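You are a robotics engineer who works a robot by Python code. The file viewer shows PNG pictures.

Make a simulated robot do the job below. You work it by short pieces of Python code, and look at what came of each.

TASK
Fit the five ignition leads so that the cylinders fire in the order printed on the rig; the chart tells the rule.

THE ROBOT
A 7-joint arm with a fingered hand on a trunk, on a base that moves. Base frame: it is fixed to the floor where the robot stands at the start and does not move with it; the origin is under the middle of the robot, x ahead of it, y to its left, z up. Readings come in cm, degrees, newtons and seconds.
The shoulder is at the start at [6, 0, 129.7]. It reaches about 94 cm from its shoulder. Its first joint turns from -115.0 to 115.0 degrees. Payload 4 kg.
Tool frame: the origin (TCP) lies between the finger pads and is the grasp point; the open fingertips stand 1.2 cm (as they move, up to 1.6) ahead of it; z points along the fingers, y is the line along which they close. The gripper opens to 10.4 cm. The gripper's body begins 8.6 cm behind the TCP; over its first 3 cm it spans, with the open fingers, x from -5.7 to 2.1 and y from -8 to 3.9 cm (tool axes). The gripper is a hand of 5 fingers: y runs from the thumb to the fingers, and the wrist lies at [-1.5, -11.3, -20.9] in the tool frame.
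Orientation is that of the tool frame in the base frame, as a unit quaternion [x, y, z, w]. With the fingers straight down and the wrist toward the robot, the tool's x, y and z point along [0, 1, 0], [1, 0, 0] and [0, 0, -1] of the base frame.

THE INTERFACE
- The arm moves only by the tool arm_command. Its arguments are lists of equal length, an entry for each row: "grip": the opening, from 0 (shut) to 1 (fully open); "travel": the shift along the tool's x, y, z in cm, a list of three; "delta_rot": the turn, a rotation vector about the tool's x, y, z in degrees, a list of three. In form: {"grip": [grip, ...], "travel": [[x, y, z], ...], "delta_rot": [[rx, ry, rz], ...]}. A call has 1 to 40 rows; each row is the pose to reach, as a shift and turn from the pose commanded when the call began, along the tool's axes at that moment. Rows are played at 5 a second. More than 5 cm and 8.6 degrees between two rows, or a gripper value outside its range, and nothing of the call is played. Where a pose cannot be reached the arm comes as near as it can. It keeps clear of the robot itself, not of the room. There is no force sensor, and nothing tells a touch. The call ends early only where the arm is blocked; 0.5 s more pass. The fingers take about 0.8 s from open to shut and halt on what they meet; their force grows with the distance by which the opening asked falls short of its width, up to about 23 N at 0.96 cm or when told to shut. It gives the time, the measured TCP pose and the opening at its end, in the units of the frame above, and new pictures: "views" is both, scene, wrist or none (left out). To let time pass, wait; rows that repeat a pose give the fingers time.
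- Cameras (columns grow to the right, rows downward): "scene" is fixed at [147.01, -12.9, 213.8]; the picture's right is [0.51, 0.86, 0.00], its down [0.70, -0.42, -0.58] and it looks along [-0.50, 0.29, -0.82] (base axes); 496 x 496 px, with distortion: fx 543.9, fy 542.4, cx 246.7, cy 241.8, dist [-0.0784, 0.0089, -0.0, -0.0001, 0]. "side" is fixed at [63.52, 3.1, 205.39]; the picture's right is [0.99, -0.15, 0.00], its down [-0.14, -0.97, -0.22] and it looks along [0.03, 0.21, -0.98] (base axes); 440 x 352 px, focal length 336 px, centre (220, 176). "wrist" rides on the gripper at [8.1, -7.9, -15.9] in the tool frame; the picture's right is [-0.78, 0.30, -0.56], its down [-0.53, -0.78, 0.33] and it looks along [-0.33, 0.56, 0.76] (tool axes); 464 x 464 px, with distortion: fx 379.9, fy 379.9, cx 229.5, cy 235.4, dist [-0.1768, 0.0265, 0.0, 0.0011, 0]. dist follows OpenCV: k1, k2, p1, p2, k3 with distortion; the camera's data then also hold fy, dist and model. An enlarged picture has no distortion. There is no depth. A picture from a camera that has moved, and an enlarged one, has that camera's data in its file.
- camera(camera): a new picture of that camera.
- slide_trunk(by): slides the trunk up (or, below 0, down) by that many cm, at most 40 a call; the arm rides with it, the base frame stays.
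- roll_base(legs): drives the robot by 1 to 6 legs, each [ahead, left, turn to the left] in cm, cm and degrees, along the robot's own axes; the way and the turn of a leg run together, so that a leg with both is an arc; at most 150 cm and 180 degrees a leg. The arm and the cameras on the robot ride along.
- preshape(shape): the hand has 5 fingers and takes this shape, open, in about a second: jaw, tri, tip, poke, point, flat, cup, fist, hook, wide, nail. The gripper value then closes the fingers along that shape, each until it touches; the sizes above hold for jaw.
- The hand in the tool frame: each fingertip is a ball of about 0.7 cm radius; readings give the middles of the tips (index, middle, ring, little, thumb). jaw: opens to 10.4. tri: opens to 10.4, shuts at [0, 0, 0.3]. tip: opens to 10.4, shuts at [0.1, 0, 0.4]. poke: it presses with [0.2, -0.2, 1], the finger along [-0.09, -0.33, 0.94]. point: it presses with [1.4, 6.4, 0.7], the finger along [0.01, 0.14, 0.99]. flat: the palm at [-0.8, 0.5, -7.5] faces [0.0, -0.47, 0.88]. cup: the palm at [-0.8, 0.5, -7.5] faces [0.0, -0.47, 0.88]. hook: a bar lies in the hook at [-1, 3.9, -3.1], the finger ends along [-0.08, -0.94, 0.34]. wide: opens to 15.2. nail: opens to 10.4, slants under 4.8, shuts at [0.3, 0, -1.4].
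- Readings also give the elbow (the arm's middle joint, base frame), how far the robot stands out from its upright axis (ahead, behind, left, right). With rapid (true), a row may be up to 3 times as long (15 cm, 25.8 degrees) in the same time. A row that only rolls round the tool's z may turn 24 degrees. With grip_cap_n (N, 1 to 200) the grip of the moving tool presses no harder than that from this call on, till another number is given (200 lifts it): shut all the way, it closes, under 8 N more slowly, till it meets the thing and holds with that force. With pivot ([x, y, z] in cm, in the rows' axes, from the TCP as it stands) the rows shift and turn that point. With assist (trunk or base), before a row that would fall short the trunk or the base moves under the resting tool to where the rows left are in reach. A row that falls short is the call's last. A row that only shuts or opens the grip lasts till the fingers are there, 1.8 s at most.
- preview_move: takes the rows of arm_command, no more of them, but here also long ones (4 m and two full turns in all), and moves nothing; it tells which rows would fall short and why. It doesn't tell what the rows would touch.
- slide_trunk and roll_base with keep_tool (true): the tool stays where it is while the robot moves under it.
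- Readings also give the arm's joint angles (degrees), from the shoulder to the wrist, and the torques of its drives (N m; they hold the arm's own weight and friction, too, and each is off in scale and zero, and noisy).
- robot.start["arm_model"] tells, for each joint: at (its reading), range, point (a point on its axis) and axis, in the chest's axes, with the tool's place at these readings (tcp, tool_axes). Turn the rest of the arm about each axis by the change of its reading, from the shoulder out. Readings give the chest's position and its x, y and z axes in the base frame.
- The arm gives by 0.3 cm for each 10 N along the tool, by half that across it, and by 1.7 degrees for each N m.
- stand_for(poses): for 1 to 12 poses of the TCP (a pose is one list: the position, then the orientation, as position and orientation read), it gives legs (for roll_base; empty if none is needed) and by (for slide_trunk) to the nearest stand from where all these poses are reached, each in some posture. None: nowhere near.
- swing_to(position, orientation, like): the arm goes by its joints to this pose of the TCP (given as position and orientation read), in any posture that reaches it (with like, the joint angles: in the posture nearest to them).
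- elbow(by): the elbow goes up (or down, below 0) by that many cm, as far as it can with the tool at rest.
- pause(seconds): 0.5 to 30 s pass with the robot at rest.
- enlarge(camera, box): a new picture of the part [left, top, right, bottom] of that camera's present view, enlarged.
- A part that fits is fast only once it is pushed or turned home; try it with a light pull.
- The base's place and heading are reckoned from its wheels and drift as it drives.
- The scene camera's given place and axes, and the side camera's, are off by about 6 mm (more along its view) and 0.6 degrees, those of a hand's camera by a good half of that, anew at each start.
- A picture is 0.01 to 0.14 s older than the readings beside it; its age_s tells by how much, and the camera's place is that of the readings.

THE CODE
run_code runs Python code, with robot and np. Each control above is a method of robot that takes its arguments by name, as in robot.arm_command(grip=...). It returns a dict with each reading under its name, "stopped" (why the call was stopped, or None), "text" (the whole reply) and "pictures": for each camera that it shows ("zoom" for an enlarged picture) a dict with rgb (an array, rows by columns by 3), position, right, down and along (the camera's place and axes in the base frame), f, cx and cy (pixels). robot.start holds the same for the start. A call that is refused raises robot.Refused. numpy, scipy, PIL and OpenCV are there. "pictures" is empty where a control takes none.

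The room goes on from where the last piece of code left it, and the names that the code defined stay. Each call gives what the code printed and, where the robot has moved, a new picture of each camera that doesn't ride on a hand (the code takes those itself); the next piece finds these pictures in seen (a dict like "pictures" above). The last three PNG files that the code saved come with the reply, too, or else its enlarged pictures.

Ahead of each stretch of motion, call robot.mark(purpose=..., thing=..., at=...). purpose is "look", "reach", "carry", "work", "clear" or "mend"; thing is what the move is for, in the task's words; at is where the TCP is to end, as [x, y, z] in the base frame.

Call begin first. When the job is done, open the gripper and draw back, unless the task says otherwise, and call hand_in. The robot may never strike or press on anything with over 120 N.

Request:
begin()

```text
The code runs in /workdir/runs/start0.
t: 0.0
position: [42.3, -20.29, 112.24]
orientation: [0.707, 0.707, -0.001, 0.0]
gripper_width: 10.37
shape: jaw
fingertips: [[0.52, 5.82, 0.31], [-1.17, 5.9, 0.38], [-2.81, 5.88, 0.02], [-4.28, 5.72, -1.95], [0.0, -5.91, 0.25]]
joint angles: [21.2, 23.8, -22.9, 123.3, -95.0, -31.8, 65.0]
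joint torques: [-1.19, -11.87, -1.15, -4.24, 0.41, -0.4, 0.05]
elbow: [19.09, -5.11, 161.79]
trunk travel left (down, up): [-87.7, 11.3]
robot x, y, heading: [-0.19, -0.47, -0.1]
stands out: [49.9, 27.6, 27.6, 27.6]
chest position: [0.13, -0.04, 129.75]
chest axes: [[1.0, 0.0, -0.001], [0.0, 1.0, 0.0], [0.001, 0.0, 1.0]]
at 0 s; pictures: scene, side
```

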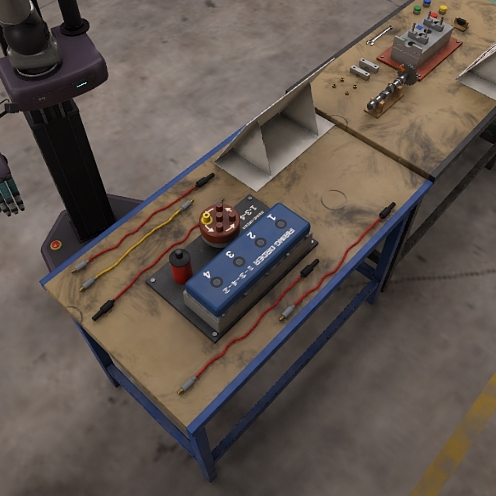

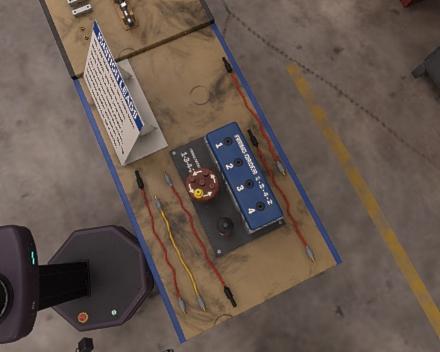

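```python
import numpy as np
from PIL import Image
print(robot.start.keys())
print(robot.start['arm_model'])
for k,v in robot.start['pictures'].items(): print(k,{a:b for a,b in v.items() if a!='rgb'})
def enl(cam,box,name):
    r=robot.enlarge(camera=cam,box=box)
    p=r['pictures']['zoom']
    Image.fromarray(p['rgb']).save(name)
    return p
a=enl('side',[75,20,175,170],'a.png')
b=enl('side',[165,115,295,255],'b.png')
c=enl('scene',[135,175,325,345],'c.png')
print({k:v for k,v in a.items() if k!='rgb'},a['rgb'].shape)
```

```text
dict_keys(['stopped', 'text', 't', 'position', 'orientation', 'gripper_width', 'shape', 'fingertips', 'joint angles', 'joint torques', 'elbow', 'trunk travel left (down, up)', 'robot x, y, heading', 'stands out', 'chest position', 'chest axes', 'pictures', 'arm_model'])
{'at': [21.19, 23.76, -22.87, 123.29, -95.01, -31.81, 65.03], 'range': [[-112.0, 112.0], [-18.0, 155.0], [-147.0, 147.0], [2.0, 152.0], [-164.0, 164.0], [-115.0, 115.0], [-172.0, 172.0]], 'point': [[5.88, 0.0, -9.98], [5.87, 0.0, 0.02], [9.8, -1.53, 9.63], [18.98, -5.1, 32.06], [22.73, -10.45, 22.97], [30.69, -21.82, 3.63], [34.91, -21.82, -1.95]], 'axis': [[0.001, 0.0, -1.0], [0.3614, 0.9324, 0.0004], [0.3747, -0.1456, 0.9156], [0.6648, 0.7305, -0.1559], [0.3344, -0.4777, -0.8124], [-0.7234, 0.4223, -0.5462], [0.6026, 0.0, -0.7981]], 'slides': [False, False, False, False, False, False, False], 'tcp': [42.06, -20.32, -17.28], 'tool_axes': [[0.0001, 1.0, 0.0002], [1.0, -0.0001, 0.001], [0.001, 0.0002, -1.0]]}
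scene {'position': array([147.01, -12.9 , 213.8 ]), 'right': array([0.5114, 0.8594, 0.    ]), 'down': array([ 0.702 , -0.4177, -0.5768]), 'along': array([-0.4957,  0.295 , -0.8169]), 'f': 543.9, 'cx': 246.7, 'cy': 241.8, 'fy': 542.4, 'dist': array([-0.0784,  0.0089, -0.    , -0.0001,  0.    ]), 'model': 'radial', 'age_s': 0.027}
wrist {'position': array([ 34.5 , -12.24, 128.11]), 'right': array([ 0.2972, -0.7764,  0.5557]), 'down': array([-0.7766, -0.5352, -0.3324]), 'along': array([ 0.5554, -0.3328, -0.7621]), 'f': 379.9, 'cx': 229.5, 'cy': 235.4, 'fy': 379.9, 'dist': array([-0.1768,  0.0265,  0.    ,  0.0011,  0.    ]), 'model': 'radial', 'age_s': 0.032}
side {'position': array([ 63.52,   3.1 , 205.39]), 'right': array([ 0.9891, -0.1475,  0.    ]), 'down': array([-0.1441, -0.9659, -0.2153]), 'along': array([ 0.0318,  0.2129, -0.9765]), 'f': 336.0, 'cx': 220.0, 'cy': 176.0, 'age_s': 0.046}
{'position': array([ 63.52,   3.1 , 205.39]), 'right': array([ 0.9891, -0.1475,  0.    ]), 'down': array([-0.1441, -0.9659, -0.2153]), 'along': array([ 0.0318,  0.2129, -0.9765]), 'f': 788.4, 'cx': 442.9, 'cy': 366.1, 'age_s': 0.046} (352, 440, 3)
at 0 s; pictures: a.png, b.png, c.png
```

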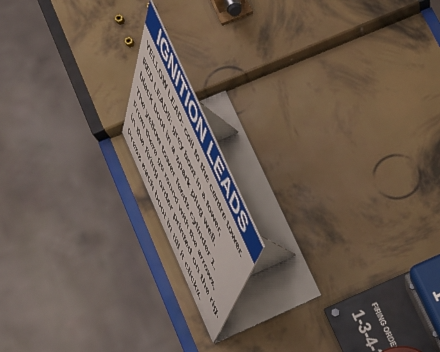

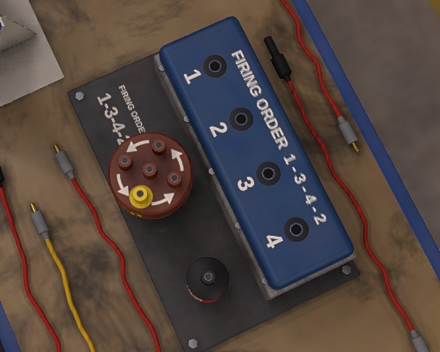

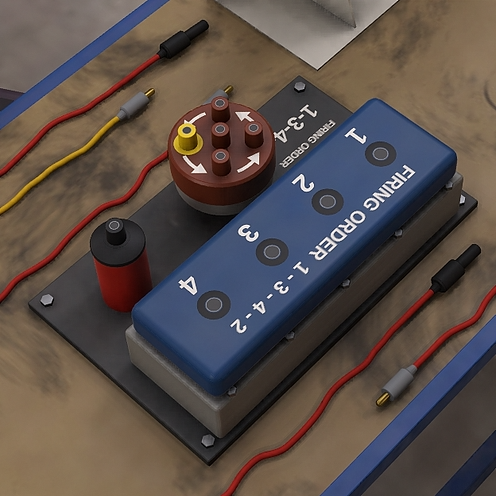

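```python
import cv2
a=enl('side',[80,20,150,100],'a.png')
b=enl('side',[85,75,155,170],'b.png')
r=robot.camera(camera='wrist'); Image.fromarray(r['pictures']['wrist']['rgb']).save('c.png')
def mk(p):
    K=np.array([[p['f'],0,p['cx']],[0,p.get('fy',p['f']),p['cy']],[0,0,1.]])
    R=np.array([p['right'],p['down'],p['along']],float)
    u,s,vt=np.linalg.svd(R);R=u@vt
    return K,R,np.array(p['position'],float),np.array(p.get('dist',np.zeros(5)),float)
def ray(p,uv):
    K,R,c,d=mk(p)
    x=cv2.undistortPoints(np.array(uv,float).reshape(-1,1,2),K,d).reshape(2)
    v=R.T@np.array([x[0],x[1],1]);return c,v/np.linalg.norm(v)
def proj(p,X):
    K,R,c,d=mk(p)
    X=np.array(X,float).reshape(-1,3)
    uv,_=cv2.projectPoints((X-c)@R.T,np.zeros(3),np.zeros(3),K,d)
    return uv.reshape(-1,2)
def onz(p,uv,z):
    c,v=ray(p,uv);return c+v*(z-c[2])/v[2]
def tri(obs):
    A=np.zeros((3,3));B=np.zeros(3);rs=[]
    for p,uv in obs:
        c,v=ray(p,uv);M=np.eye(3)-np.outer(v,v);A+=M;B+=M@c;rs.append((c,M))
    X=np.linalg.solve(A,B)
    return X,[round(float(np.linalg.norm(M@(X-c))),2) for c,M in rs]
```

```text
at 0 s; pictures: a.png, b.png, c.png
```

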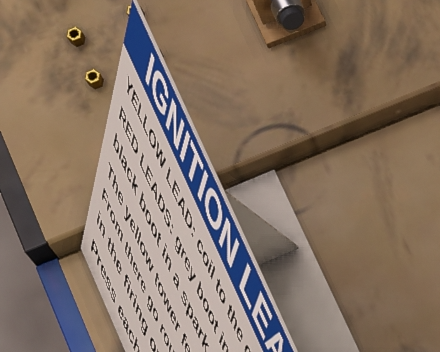

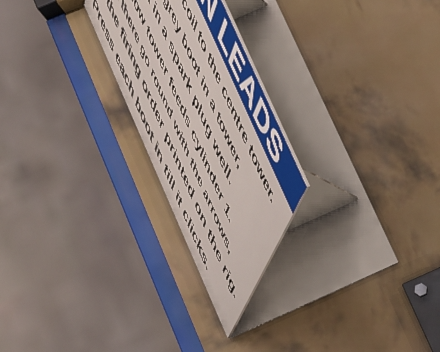

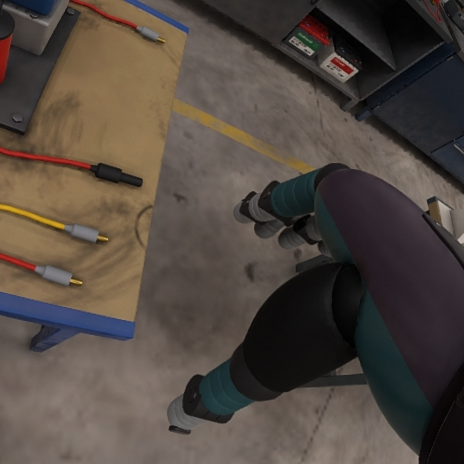

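```python
def mosaic(cam,box,step,scale=6):
    # stitch undistorted zooms into a virtual pinhole picture
    l,t,r_,b=box
    base=robot.start['pictures'][cam]
    f=base['f']*scale
    W,H=int((r_-l)*scale),int((b-t)*scale)
    cx,cy=(base['cx']-l)*scale,(base['cy']-t)*scale
    out=np.zeros((H,W,3),np.float32);wt=np.zeros((H,W,1),np.float32)
    for y in np.arange(t,b,step[1]):
        for x in np.arange(l,r_,step[0]):
            x1=min(x+step[0]+6,base['rgb'].shape[1]);y1=min(y+step[1]+6,base['rgb'].shape[0])
            p=robot.enlarge(camera=cam,box=[max(0,int(x-6)),max(0,int(y-6)),int(x1),int(y1)])['pictures']['zoom']
            K,R,c,d=mk(p);K0=np.array([[f,0,cx],[0,f,cy],[0,0,1]]);R0=mk(base)[1]
            Hm=K0@R0@R.T@np.linalg.inv(K)
            im=cv2.warpPerspective(p['rgb'].astype(np.float32),Hm,(W,H),flags=cv2.INTER_CUBIC)
            m=np.zeros(p['rgb'].shape[:2],np.float32);m[3:-3,3:-3]=1
            m=cv2.warpPerspective(m,Hm,(W,H))[...,None]
            out+=im*m;wt+=m
    img=np.clip(out/np.maximum(wt,1e-3),0,255).astype(np.uint8)
    q={k:base[k] for k in('position','right','down','along')};q.update(f=f,cx=cx,cy=cy,rgb=img)
    return q
ch=mosaic('side',[75,15,150,170],(60,45))
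S=mosaic('side',[125,45,330,325],(60,45))
Image.fromarray(S['rgb']).save('S.png')
src=np.float32([[(96-75)*6,(20-15)*6],[(143-75)*6,(128-15)*6],[(124-75)*6,(166-15)*6],[(82-75)*6,(78-15)*6]])
Hm=cv2.getPerspectiveTransform(src,np.float32([[40,40],[940,40],[940,600],[40,600]]))
Image.fromarray(cv2.warpPerspective(ch['rgb'],Hm,(1000,650),flags=cv2.INTER_CUBIC)).save('a.png')
C=mosaic('scene',[55,160,410,410],(70,70),scale=5)
Image.fromarray(C['rgb']).save('C.png')
print(S['rgb'].shape,C['rgb'].shape)
```

```text
(1680, 1230, 3) (1250, 1775, 3)
at 0 s; pictures: S.png, a.png, C.png
```

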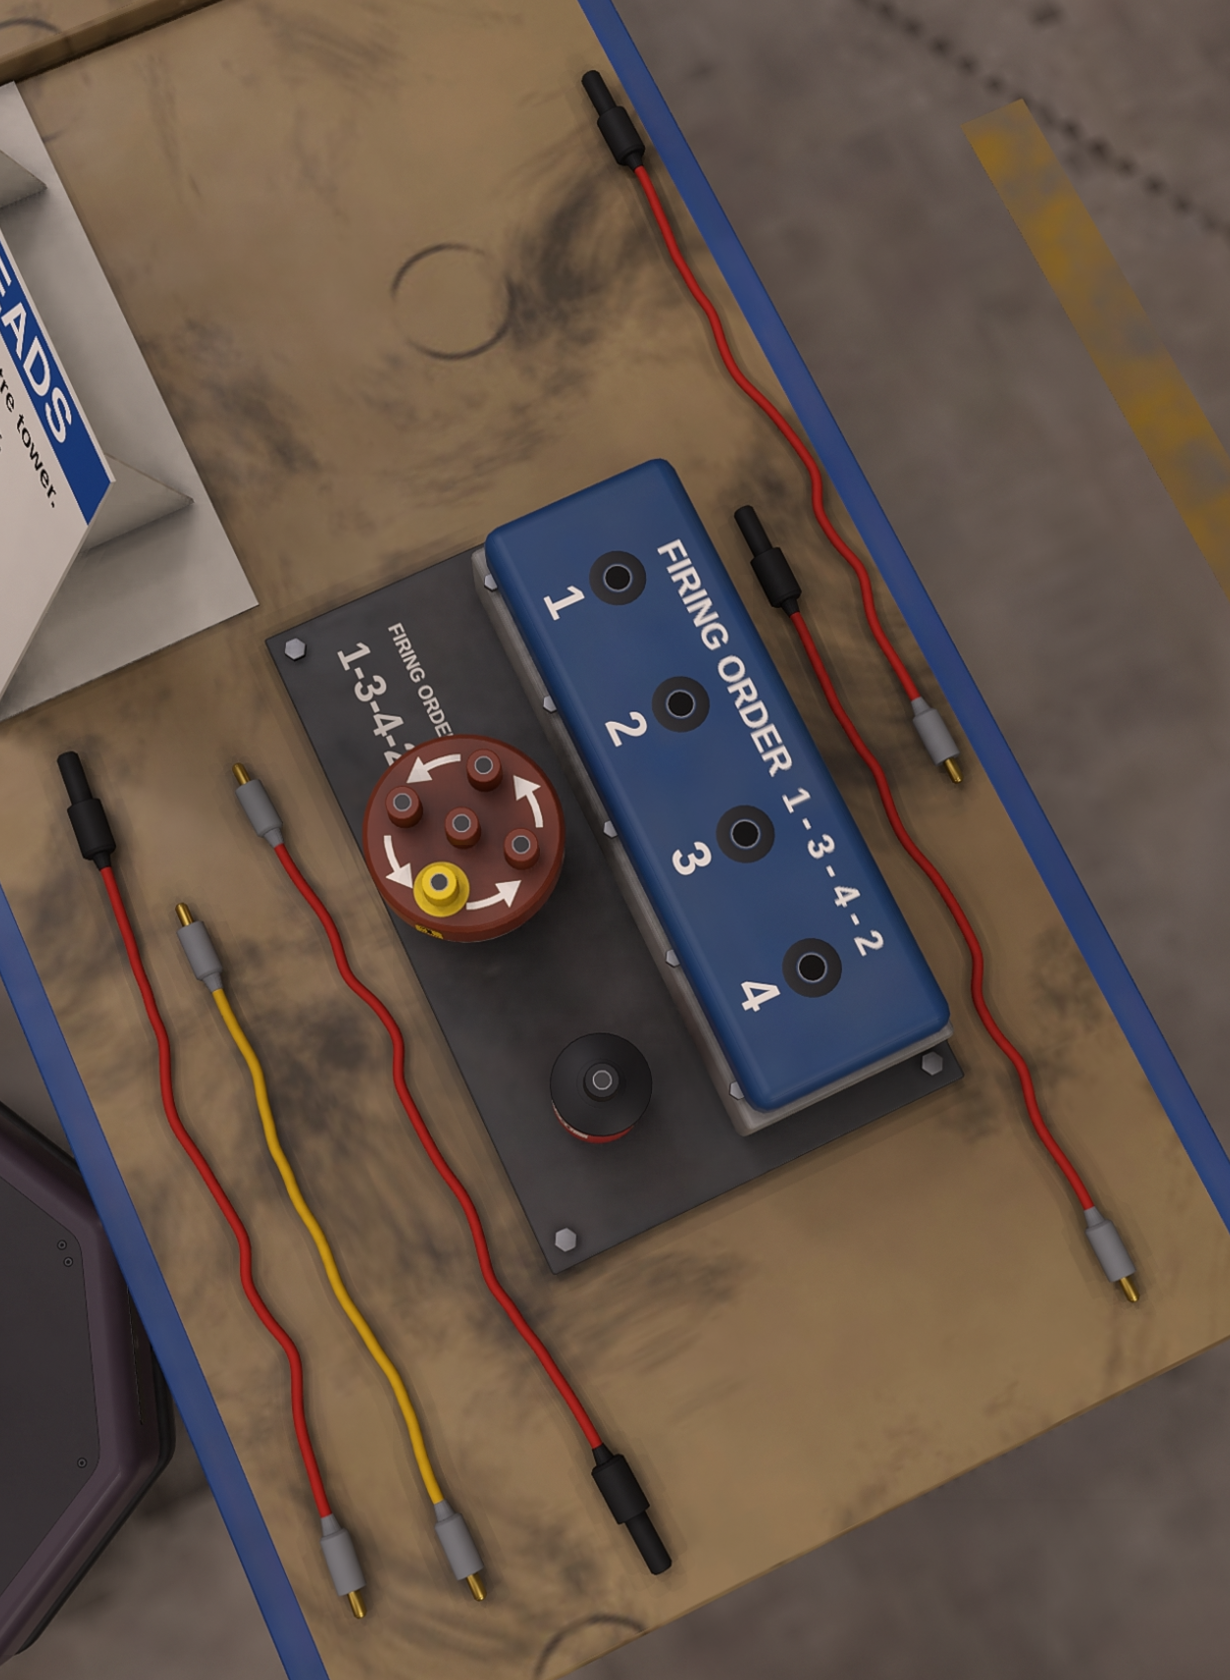

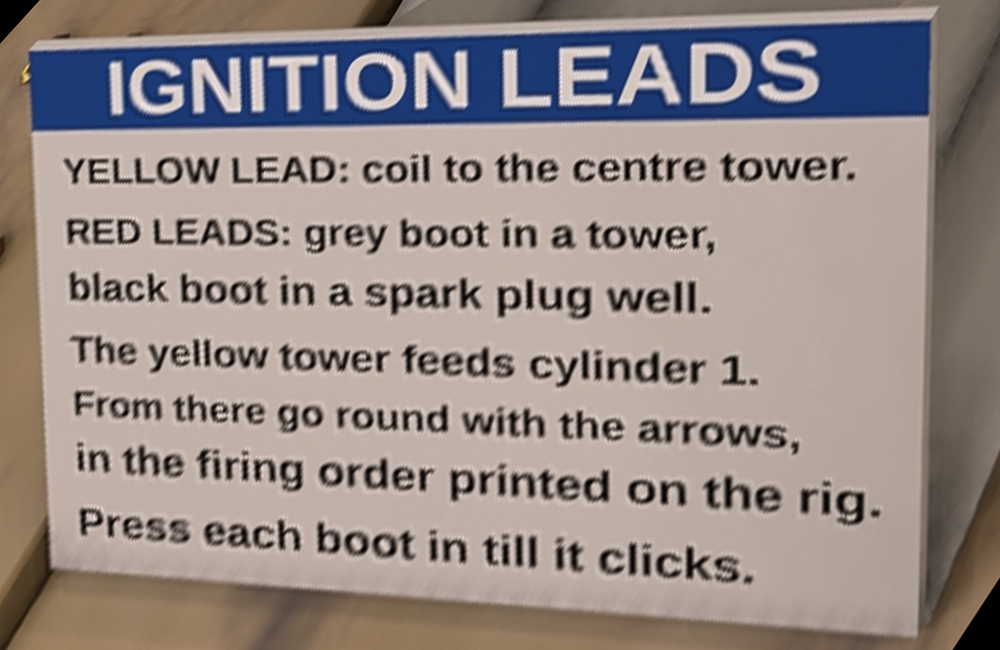

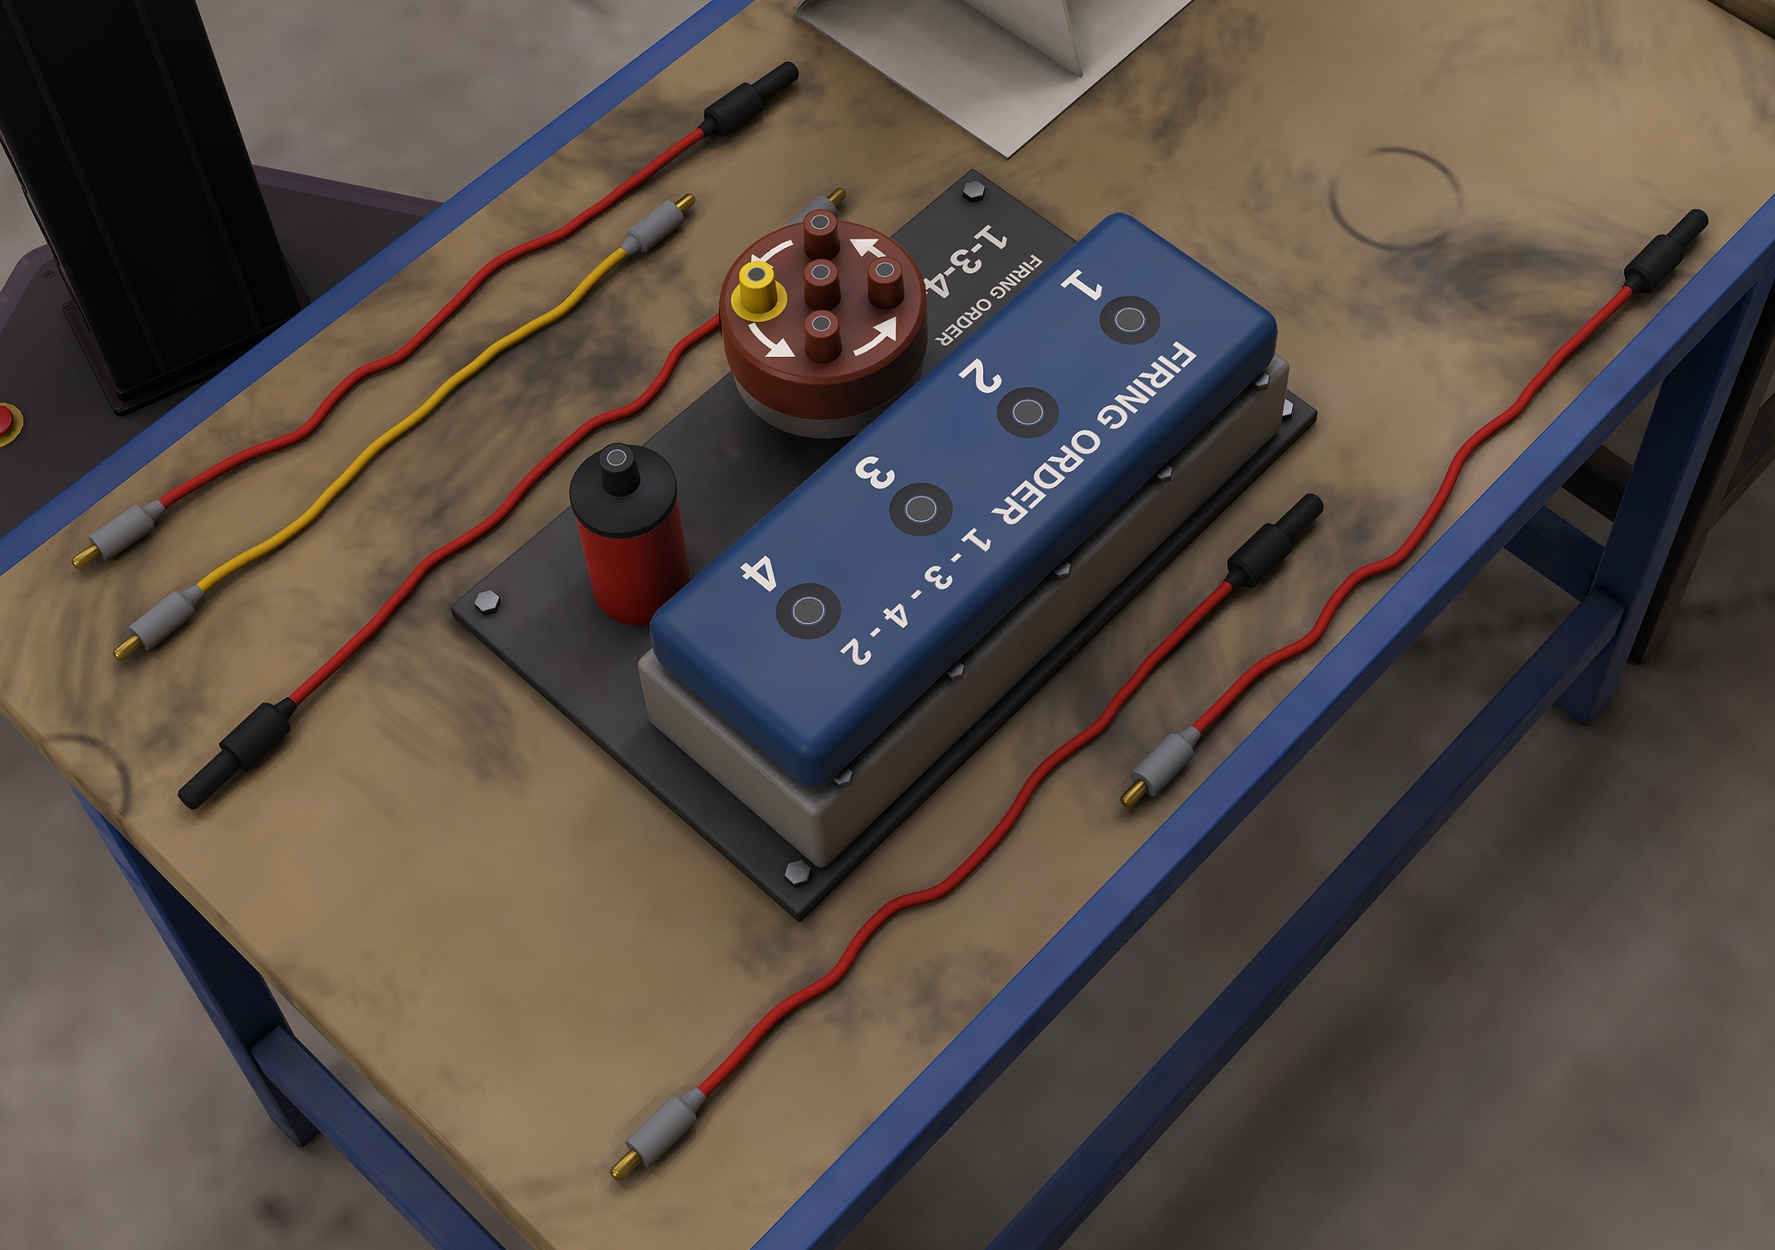

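```python
pts={
'T1':((440,883),(758,272)),'T3':((521,845),(821,323)),'T4':((483,766),(884,269)),'T2':((402,803),(820,222)),'TC':((461,824),(821,272)),
'coil':((602,1080),(617,457)),
'W1':((618,578),(1129,319)),'W2':((680,704),(1027,412)),'W3':((745,834),(920,509)),'W4':((812,968),(808,610)),
'b1':((295,648),(973,189)),'b2':((565,1239),(487,600)),'b3':((932,1063),(797,871)),
'pc1':((265,639),(973,170)),'pc2':((554,1271),(450,608)),'pc3':((963,1074),(800,907)),
'chartc':((258,604),(1007,156)),
'Ak_tip':((67,755),(793,69)),'Ak_neck':((106,867),(703,130)),'Ag_tip':((361,1615),(76,563)),'Ag_neck':((325,1516),(160,505)),
'Y1_tip':((181,906),(692,198)),'Y1_neck':((218,989),(627,249)),'Y2_tip':((481,1597),(118,656)),'Y2_neck':((440,1503),(201,589)),
'Bg_tip':((238,766),(843,191)),'Bk_tip':((661,1569),(187,801)),'Bk_neck':((598,1447),(292,702)),
'Ck_tip':((743,510),(1316,502)),'Ck_neck':((794,612),(1231,583)),'Cg_tip':((1134,1299),(615,1174)),'Cg_neck':((1090,1209),(701,1092)),
'Dk_tip':((590,74),(1701,216)),'Dk_neck':((639,168),(1629,290)),'Dg_tip':((959,780),(1125,802)),'Dg_neck':((916,699),(1196,731)),
}
P={}
for k,(s,c) in pts.items():
    P[k],e=tri([(S,s),(C,c)]);print(k,P[k].round(2),e)
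w=robot.enlarge(camera='wrist',box=[0,100,200,300])['pictures']['zoom'];Image.fromarray(w['rgb']).save('a.png')
W0=mosaic('wrist',[0,0,200,350],(80,80),scale=4);Image.fromarray(W0['rgb']).save('b.png')
```

```text
T1 [59.34 24.6  92.51] [1.38, 1.38]
T3 [64.18 26.06 92.28] [1.3, 1.3]
T4 [62.67 30.99 92.23] [1.3, 1.3]
T2 [57.76 29.54 92.19] [1.32, 1.32]
TC [60.95 27.82 92.17] [1.32, 1.32]
coil [66.74 12.12 92.86] [1.26, 1.26]
W1 [72.19 41.45 91.16] [1.31, 1.31]
W2 [74.61 33.23 91.08] [1.27, 1.27]
W3 [77.08 24.96 91.15] [1.25, 1.25]
W4 [79.55 16.71 91.28] [1.25, 1.25]
b1 [51.59 43.5  80.09] [1.39, 1.39]
b2 [63.44  3.95 80.36] [1.34, 1.34]
b3 [87.4  11.06 80.23] [1.31, 1.31]
pc1 [49.65 44.66 79.27] [1.39, 1.39]
pc2 [62.48  2.08 79.76] [1.24, 1.24]
pc3 [89.22 10.17 80.03] [1.36, 1.36]
chartc [49.41 47.32 78.77] [1.45, 1.45]
Ak_tip [36.23 38.76 79.57] [1.43, 1.43]
Ak_neck [38.08 31.06 79.88] [1.45, 1.45]
Ag_tip [ 48.57 -15.42  80.02] [1.39, 1.39]
Ag_neck [47.11 -9.74 79.73] [1.36, 1.36]
Y1_tip [42.44 27.94 79.47] [1.44, 1.44]
Y1_neck [44.26 22.36 79.83] [1.49, 1.49]
Y2_tip [ 55.6  -15.53  79.82] [1.37, 1.37]
Y2_neck [53.96 -9.91 79.99] [1.44, 1.44]
Bg_tip [47.02 36.45 79.55] [1.46, 1.46]
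Bk_tip [ 66.26 -15.56  79.83] [1.36, 1.36]
Bk_neck [63.63 -8.23 80.04] [1.37, 1.37]
Ck_tip [81.99 48.84 79.33] [1.42, 1.42]
Ck_neck [84.1  41.34 79.49] [1.42, 1.42]
Cg_tip [96.97 -4.7  79.52] [1.28, 1.28]
Cg_neck [95.42  0.97 79.6 ] [1.32, 1.32]
Dk_tip [76.78 82.31 79.16] [1.51, 1.51]
Dk_neck [79.06 74.67 79.13] [1.49, 1.49]
Dg_tip [92.66 28.63 79.32] [1.34, 1.34]
Dg_neck [90.96 34.41 79.2 ] [1.38, 1.38]
at 0 s; pictures: a.png, b.png
```

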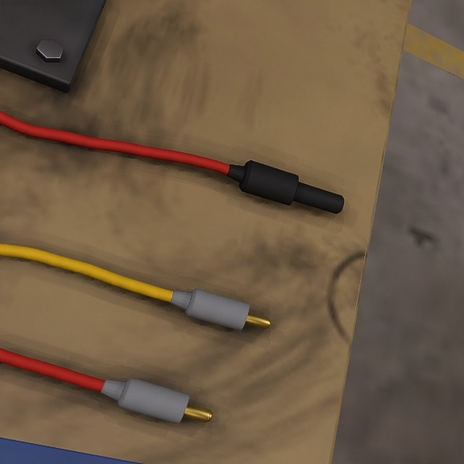

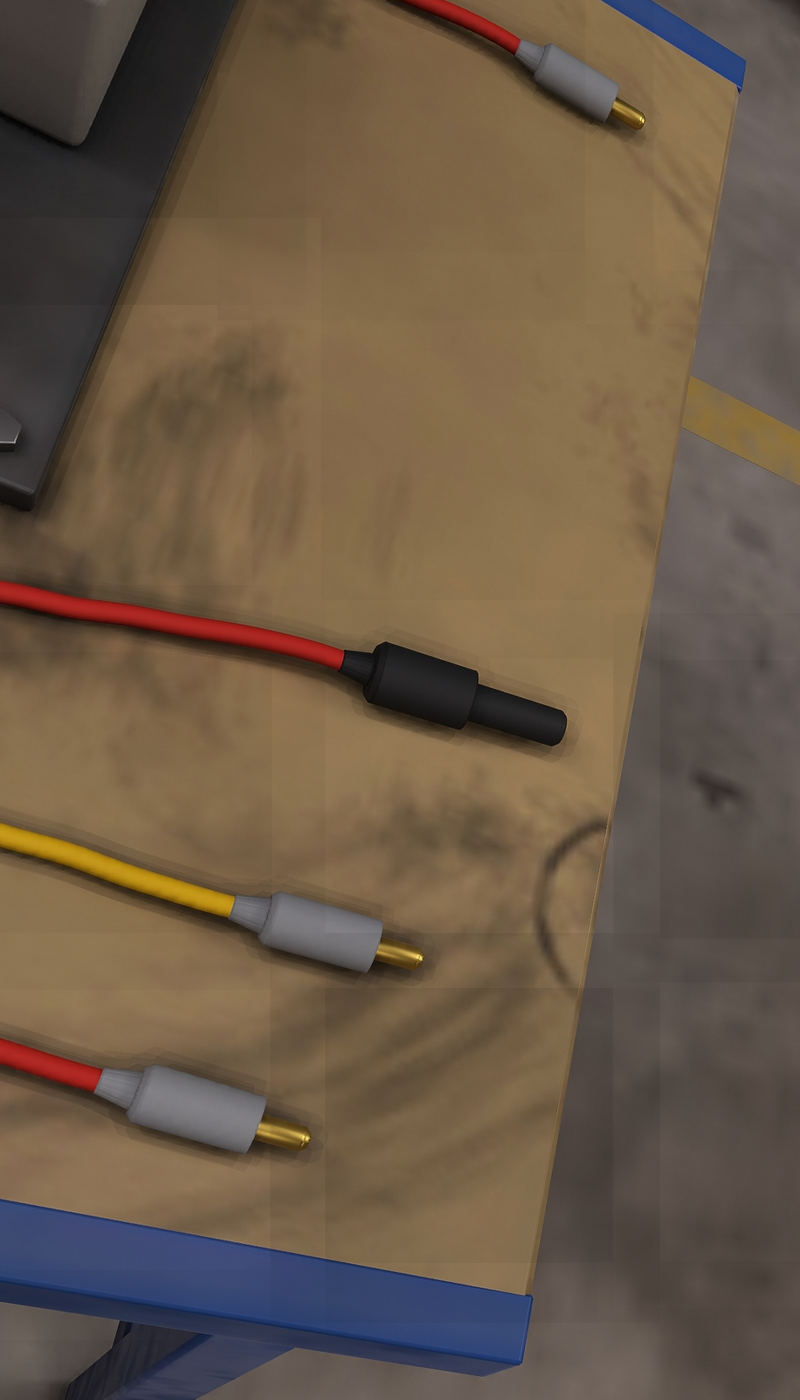

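```python
from scipy.spatial.transform import Rotation as Rot
from scipy.optimize import least_squares
st=robot.start
Rt0=Rot.from_quat(st['orientation']).as_matrix();pt0=np.array(st['position'])
wp=st['pictures']['wrist'];_,Rw,cw,_=mk(wp)
print('cam in tool',Rt0.T@(cw-pt0),(Rw@Rt0).round(4))
W0['cam']='wrist';S['cam']='side';C['cam']='scene'
OBS=[]
for k,(s,c) in pts.items(): OBS+= [(k,S,s,1.5),(k,C,c,1.5)]
for k,uv in {'Ag_tip':(311,1138),'Ag_neck':(98,1081),'Y2_tip':(424,959),'Y2_neck':(232,907),'Bk_tip':(560,728),'Bk_neck':(341,660),'Cg_tip':(644,123),'Cg_neck':(518,47),'pc2':(33,494)}.items(): OBS.append((k,W0,uv,3))
CAL={k:np.zeros(6) for k in('side','scene','wrist')}
def corr(p,cal=None):
    d=(cal or CAL)[p['cam']];K,R,c,ds=mk(p)
    R2=Rot.from_rotvec(np.radians(d[3:])).as_matrix()@R
    q=dict(p);q.update(position=c+R.T@d[:3],right=R2[0],down=R2[1],along=R2[2]);return q
def ba(OBS,P,groups):
    names=sorted({o[0] for o in OBS});cams=['side','scene','wrist']
    x0=np.concatenate([CAL[c] for c in cams]+[P[n] for n in names])
    pics={id(o[1]):o[1] for o in OBS}
    def f(x):
        cal={c:x[6*i:6*i+6] for i,c in enumerate(cams)};X=dict(zip(names,x[18:].reshape(-1,3)))
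        r=[]
        for i,p in pics.items():
            oo=[o for o in OBS if o[1] is p]
            uv=proj(corr(p,cal),[X[o[0]] for o in oo])
            r.append(((uv-np.array([o[2] for o in oo]))/np.array([o[3] for o in oo])[:,None]).ravel())
        for c in cams:
            k=.55 if c=='wrist' else 1
            r.append(cal[c]/(k*np.array([.45,.45,.7,.45,.45,.45])))
        for g,sg in groups:
            z=np.array([X[n][2] for n in g]);r.append((z-z.mean())/sg)
        return np.concatenate(r)
    s=least_squares(f,x0,loss='soft_l1');x=s.x
    return {c:x[6*i:6*i+6] for i,c in enumerate(cams)},dict(zip(names,x[18:].reshape(-1,3))),s
groups=[(['T1','T2','T3','T4','TC'],.02),(['W1','W2','W3','W4'],.02),(['b1','b2','b3'],.03),([k for k in pts if 'neck' in k],.12),([k for k in pts if 'tip' in k],.15)]
CAL,P,s=ba(OBS,P,groups)
print({k:v.round(2) for k,v in CAL.items()},s.cost)
U=P['W1']-P['W4'];U[2]=0;U/=np.linalg.norm(U);V=np.array([U[1],-U[0],0]);O=P['TC']*[1,1,0]
RG=np.array([V,U,[0,0,1]]).T
def rig(X):return (np.array(X)-O)@RG
def unrig(X):return np.array(X)@RG.T+O
print(np.degrees(np.arctan2(V[1],V[0])),rig([0,0,0]))
for k in pts:print(k,P[k].round(2),rig(P[k]).round(2))
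enl('scene',[385,165,445,225],'a.png');enl('scene',[175,395,235,455],'b.png');enl('scene',[205,45,345,195],'c.png')
```

```text
cam in tool [  8.02755281  -7.82244719 -15.87032186] [[-0.7772  0.2964 -0.555 ]
 [-0.5347 -0.7761  0.3342]
 [-0.3317  0.5565  0.7617]]
{'side': array([ 0.33, -0.1 , -0.01, -0.19, -0.43,  0.15]), 'scene': array([-0.14, -0.1 ,  0.01,  0.37,  0.66, -0.09]), 'wrist': array([-0.03,  0.04, -0.02, -0.04,  0.04, -0.05])} 12.77845268455803
16.73840965182101 [-67.02331662  -7.53272175   0.        ]
T1 [60.34 23.4  93.61] [-2.5  -2.5  93.61]
T3 [65.17 24.81 93.6 ] [ 2.53 -2.54 93.6 ]
T4 [63.68 29.66 93.6 ] [ 2.5   2.53 93.6 ]
T2 [58.86 28.2  93.6 ] [-2.54  2.52 93.6 ]
TC [62.01 26.52 93.6 ] [ 0.   0.  93.6]
coil [67.71 11.09 94.09] [  1.01 -16.41  94.09]
W1 [73.06 39.97 92.6 ] [14.45  9.7  92.6 ]
W2 [75.48 31.87 92.6 ] [14.44  1.24 92.6 ]
W3 [77.93 23.75 92.6 ] [14.45 -7.23 92.6 ]
W4 [80.37 15.65 92.6 ] [ 14.45 -15.7   92.6 ]
b1 [52.86 41.8  81.79] [-4.37 17.28 81.79]
b2 [64.53  2.93 81.79] [ -4.38 -23.31  81.79]
b3 [88.21 10.02 81.79] [ 20.33 -23.34  81.79]
pc1 [50.96 42.92 81.  ] [-5.86 18.9  81.  ]
pc2 [63.56  1.02 81.11] [ -5.86 -24.86  81.11]
pc3 [90.01  9.16 81.63] [ 21.81 -24.69  81.63]
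chartc [50.73 45.53 80.53] [-5.33 21.46 80.53]
Ak_tip [37.71 37.11 81.17] [-20.22  17.14  81.17]
Ak_neck [39.43 29.61 81.2 ] [-20.74   9.47  81.2 ]
Ag_tip [ 49.8  -16.31  81.18] [-24.03 -37.5   81.18]
Ag_neck [ 48.4  -10.62  81.11] [-23.74 -31.64  81.11]
Y1_tip [43.86 26.49 81.1 ] [-17.4   5.2  81.1]
Y1_neck [45.54 21.06 81.17] [-17.35  -0.48  81.17]
Y2_tip [ 56.79 -16.4   81.11] [-17.36 -39.59  81.11]
Y2_neck [ 55.06 -10.8   81.1 ] [-17.41 -33.73  81.1 ]
Bg_tip [48.34 34.88 81.15] [-10.69  11.95  81.15]
Bk_tip [ 67.36 -16.35  81.18] [ -7.23 -42.59  81.18]
Bk_neck [64.67 -9.1  81.2 ] [ -7.72 -34.87  81.2 ]
Ck_tip [82.79 47.15 81.14] [25.84 13.78 81.14]
Ck_neck [84.87 39.83 81.17] [25.72  6.17 81.17]
Cg_tip [97.73 -5.53 81.14] [ 24.97 -40.98  81.14]
Cg_neck [9.616e+01 9.000e-02 8.115e+01] [ 25.09 -35.14  81.15]
Dk_tip [77.61 79.84 81.15] [30.29 46.58 81.15]
Dk_neck [79.86 72.37 81.14] [30.3  38.77 81.14]
Dg_tip [93.37 27.33 81.11] [30.26 -8.25 81.11]
Dg_neck [91.68 32.98 81.1 ] [30.27 -2.36 81.1 ]
at 0 s; pictures: a.png, b.png, c.png
```

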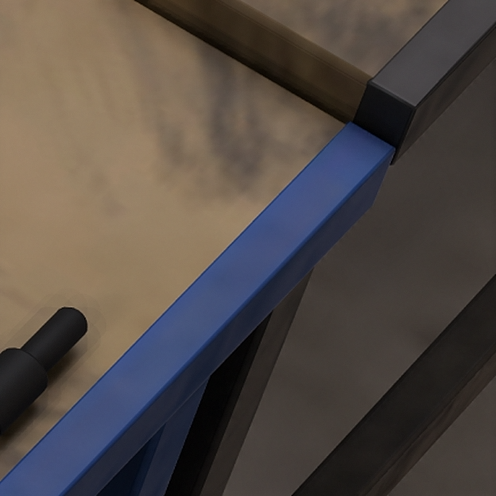

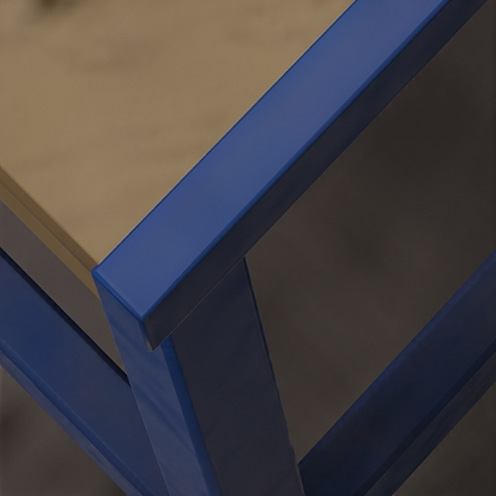

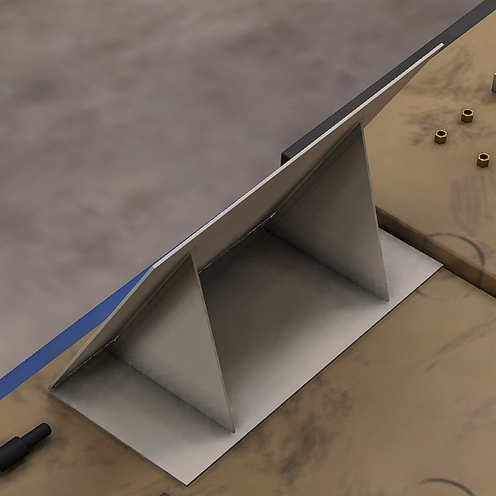

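```python
Sc,Cc=corr(S),corr(C)
zc=robot.enlarge(camera='scene',box=[205,45,345,195])['pictures']['zoom'];zc['cam']='scene';zc=corr(zc)
zs=robot.enlarge(camera='side',box=[75,20,175,170])['pictures']['zoom'];zs['cam']='side';zs=corr(zs)
for n,a_,b_ in [('top near',(262,260),(153,267)),('top far',(149,2),(442,44)),('bot near',(217,342),(50,388))]:
    X,e=tri([(zs,a_),(zc,b_)]);print(n,rig(X).round(1),e)
def ortho(p,z,vr=(-35,40),ur=(-52,60),k=10):
    vv,uu=np.meshgrid(np.arange(vr[0],vr[1],1/k),np.arange(ur[1],ur[0],-1/k))
    X=unrig(np.stack([vv,uu,np.full_like(vv,z)],-1).reshape(-1,3))
    K,R,c,d=mk(p);Y=(X-c)@R.T;x=Y[:,:2]/Y[:,2:];r2=(x**2).sum(1,keepdims=True);x=x*(1+d[0]*r2+d[1]*r2**2)
    uv=(x*[K[0,0],K[1,1]]+K[:2,2]).reshape(vv.shape+(2,)).astype(np.float32)
    im=cv2.remap(p['rgb'],uv[...,0],uv[...,1],cv2.INTER_LINEAR).copy()
    for v in range(int(np.ceil(vr[0]/10))*10,int(vr[1]),10):
        for u in range(int(np.ceil(ur[0]/10))*10,int(ur[1]),10):
            q=(int((v-vr[0])*k),int((ur[1]-u)*k));cv2.circle(im,q,2,(0,255,0),-1);cv2.putText(im,f'{v},{u}',(q[0]+3,q[1]-3),0,.35,(0,255,0),1)
    return im
Image.fromarray(np.hstack([ortho(Sc,81.15),ortho(Cc,81.15)])).save('a.png')
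Image.fromarray(np.hstack([ortho(Sc,81.15,(20,36),(-12,16),40),ortho(Sc,81.15,(-25,-8),(-10,18),40)])).save('b.png')
Image.fromarray(np.hstack([ortho(Sc,92.6,(-8,24),(-26,20),22),ortho(Cc,92.6,(-8,24),(-26,20),22)])).save('c.png')
```

```text
top near [-10.1  21.1 105.8] [0.85, 0.85]
top far [-10.2  63.6 105.9] [0.17, 0.17]
bot near [-23.7  20.9  81.5] [0.04, 0.04]
at 0 s; pictures: a.png, b.png, c.png
```

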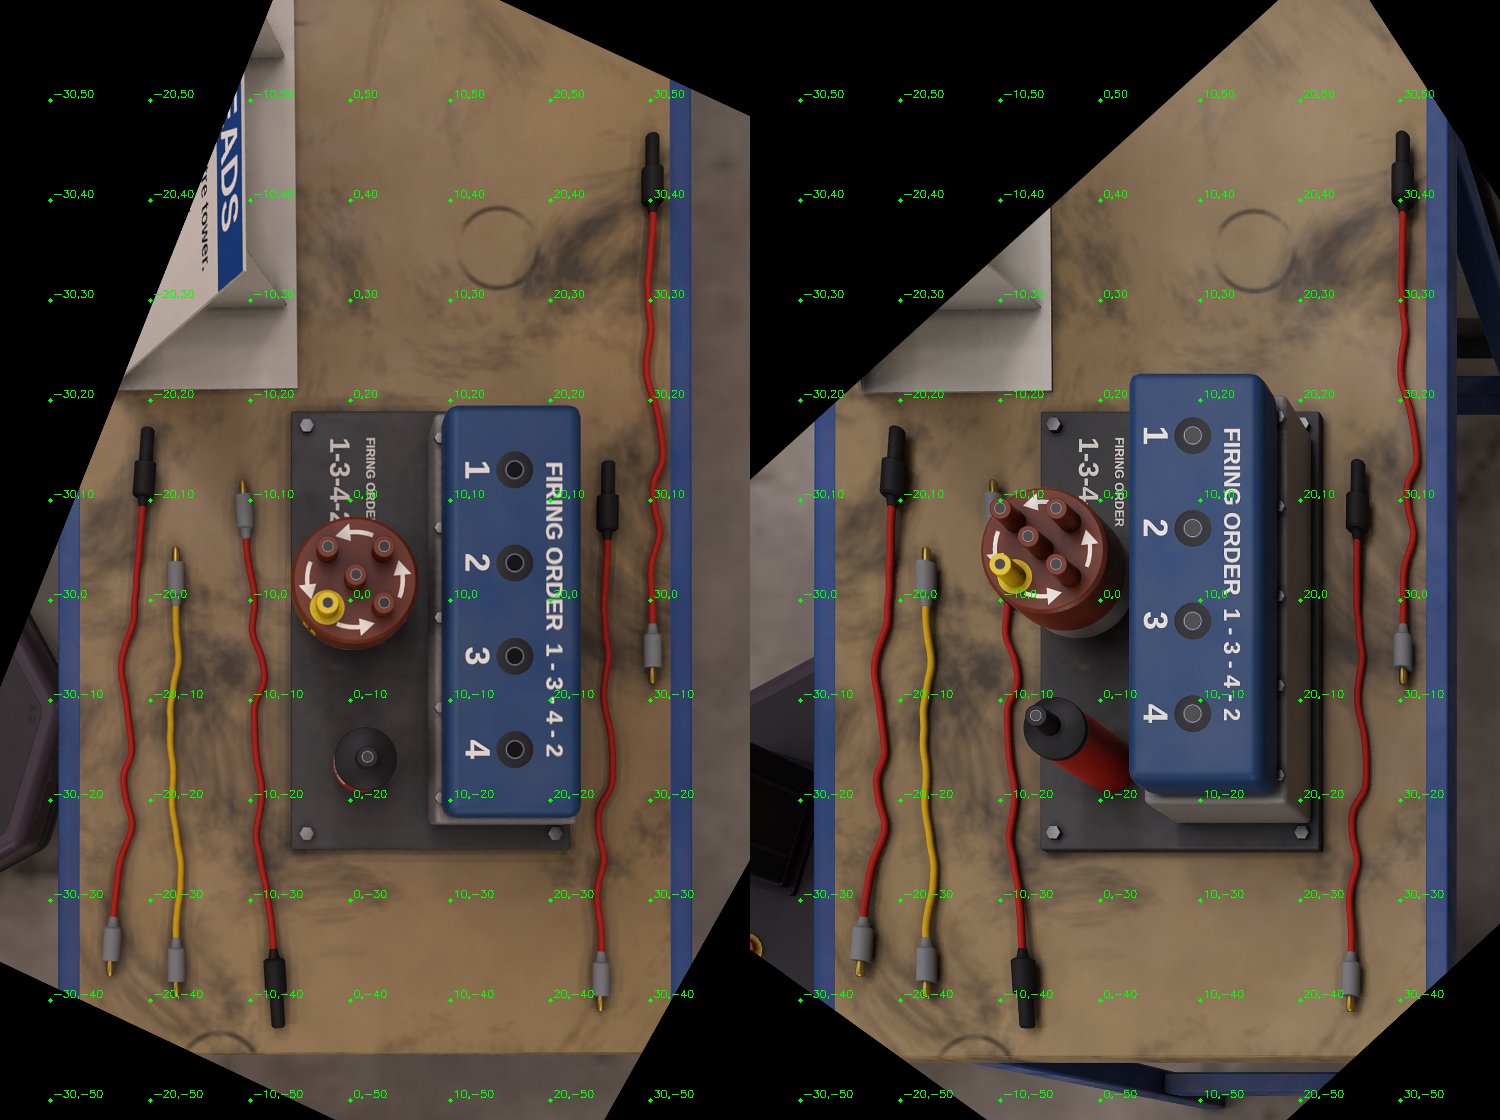

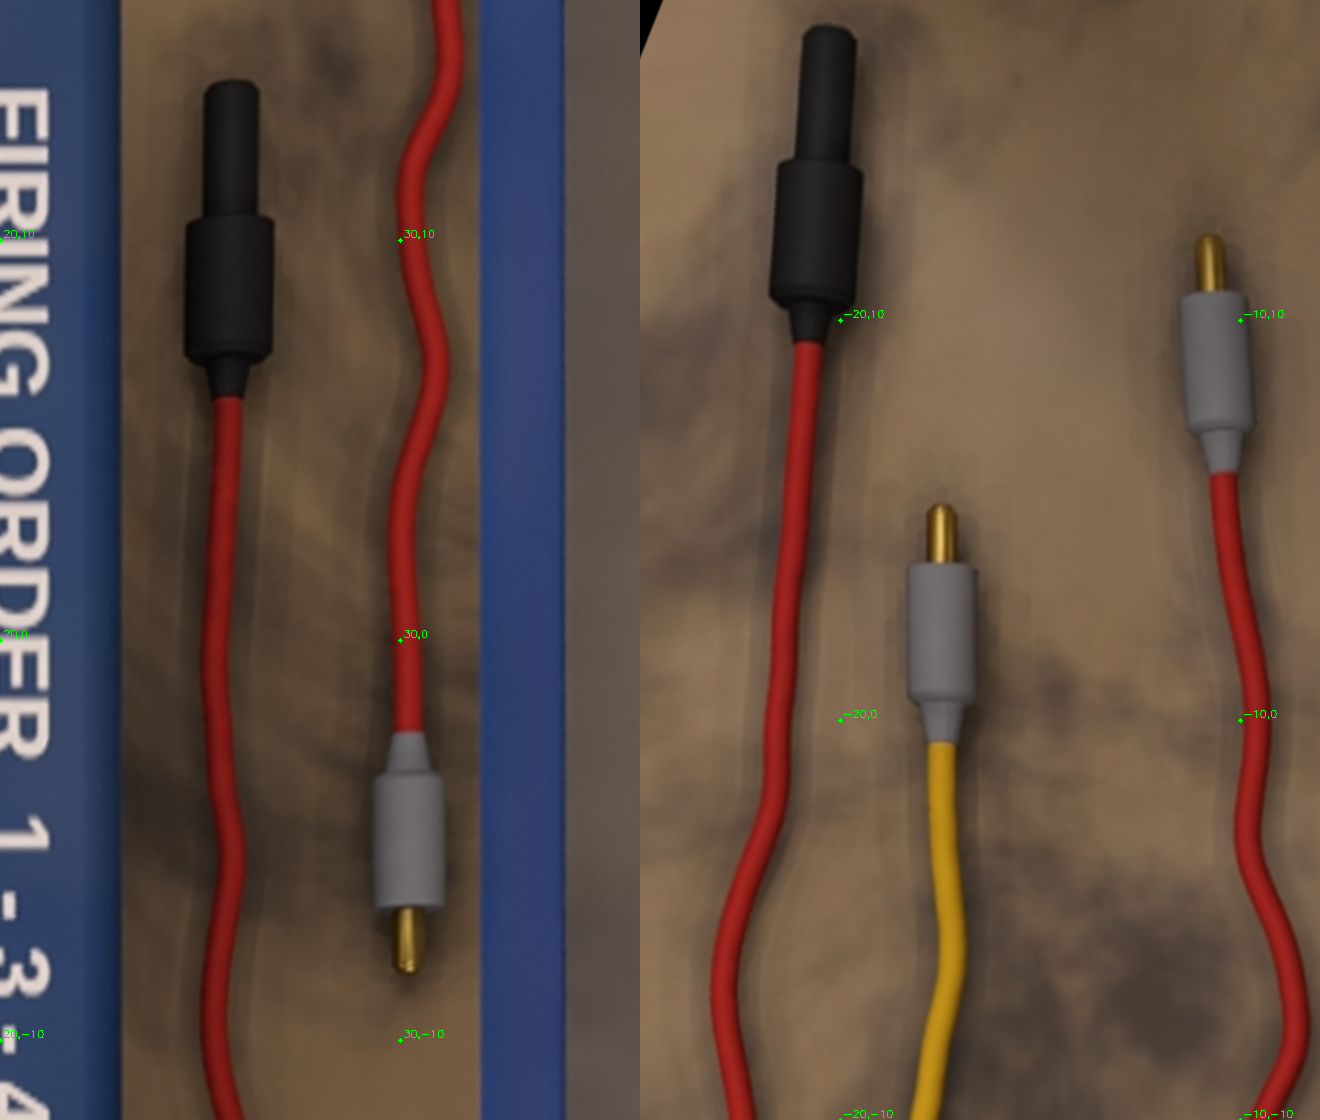

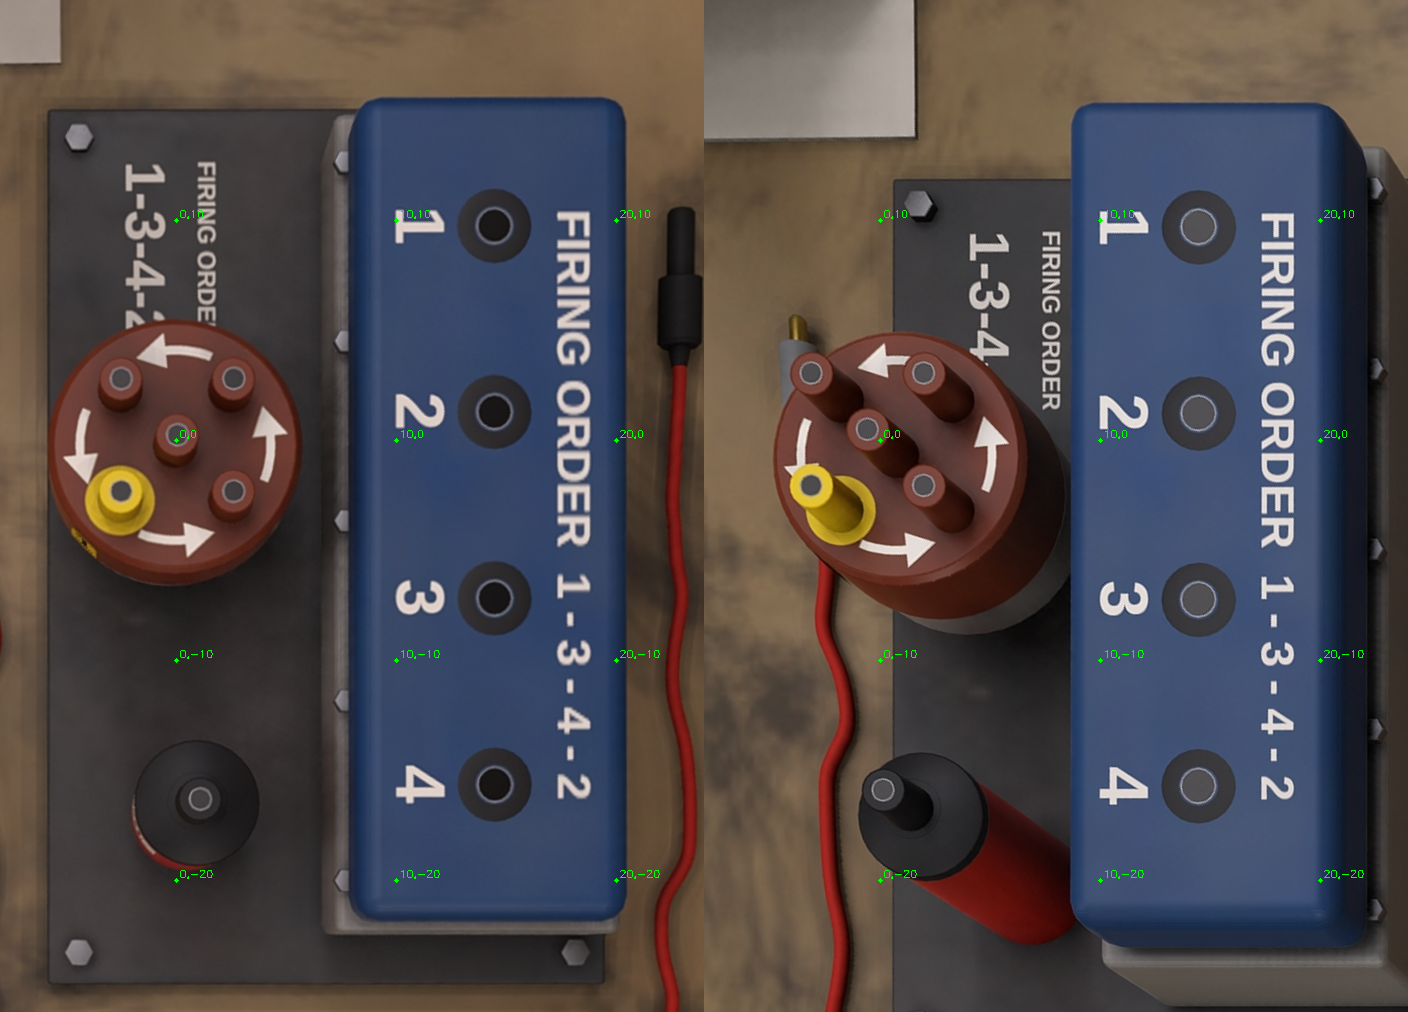

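```python
pics={}
for c in('scene','side','wrist'):
    p=robot.camera(camera=c)['pictures'][c];p['cam']=c;pics[c]=corr(p)
def orthoF(p):
    vr=(-110,190);ur=(-200,100);k=2.5
    vv,uu=np.meshgrid(np.arange(vr[0],vr[1],1/k),np.arange(ur[1],ur[0],-1/k))
    X=unrig(np.stack([vv,uu,0*vv],-1).reshape(-1,3))
    K,R,c,d=mk(p);Y=(X-c)@R.T;x=Y[:,:2]/Y[:,2:];r2=(x**2).sum(1,keepdims=True);x=x*(1+d[0]*r2+d[1]*r2**2)
    x[(Y[:,2]<1)|(r2[:,0]>1.2)]=9
    uv=(x*[K[0,0],K[1,1]]+K[:2,2]).reshape(vv.shape+(2,)).astype(np.float32)
    im=cv2.remap(p['rgb'],uv[...,0],uv[...,1],cv2.INTER_LINEAR).copy()
    g=lambda v,u:(int((v-vr[0])*k),int((ur[1]-u)*k))
    for v in range(-100,190,50):
        for u in range(-150,100,50):
            cv2.circle(im,g(v,u),2,(0,255,0),-1);cv2.putText(im,f'{v},{u}',g(v+1,u+1),0,.4,(0,255,0),1)
    cv2.rectangle(im,g(-29.2,-45.5),g(34.2,67),(255,0,0),1);cv2.circle(im,g(-67,-7.5),int(27.6*k),(255,255,0),1)
    return im
Image.fromarray(np.hstack([orthoF(pics['scene']),orthoF(pics['wrist'])])).save('a.png')
Image.fromarray(orthoF(pics['side'])).save('b.png')
Wf=mosaic('wrist',[0,0,464,464],(155,155),scale=2.5);Image.fromarray(Wf['rgb']).save('c.png')
```

```text
at 0 s; pictures: a.png, b.png, c.png
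```

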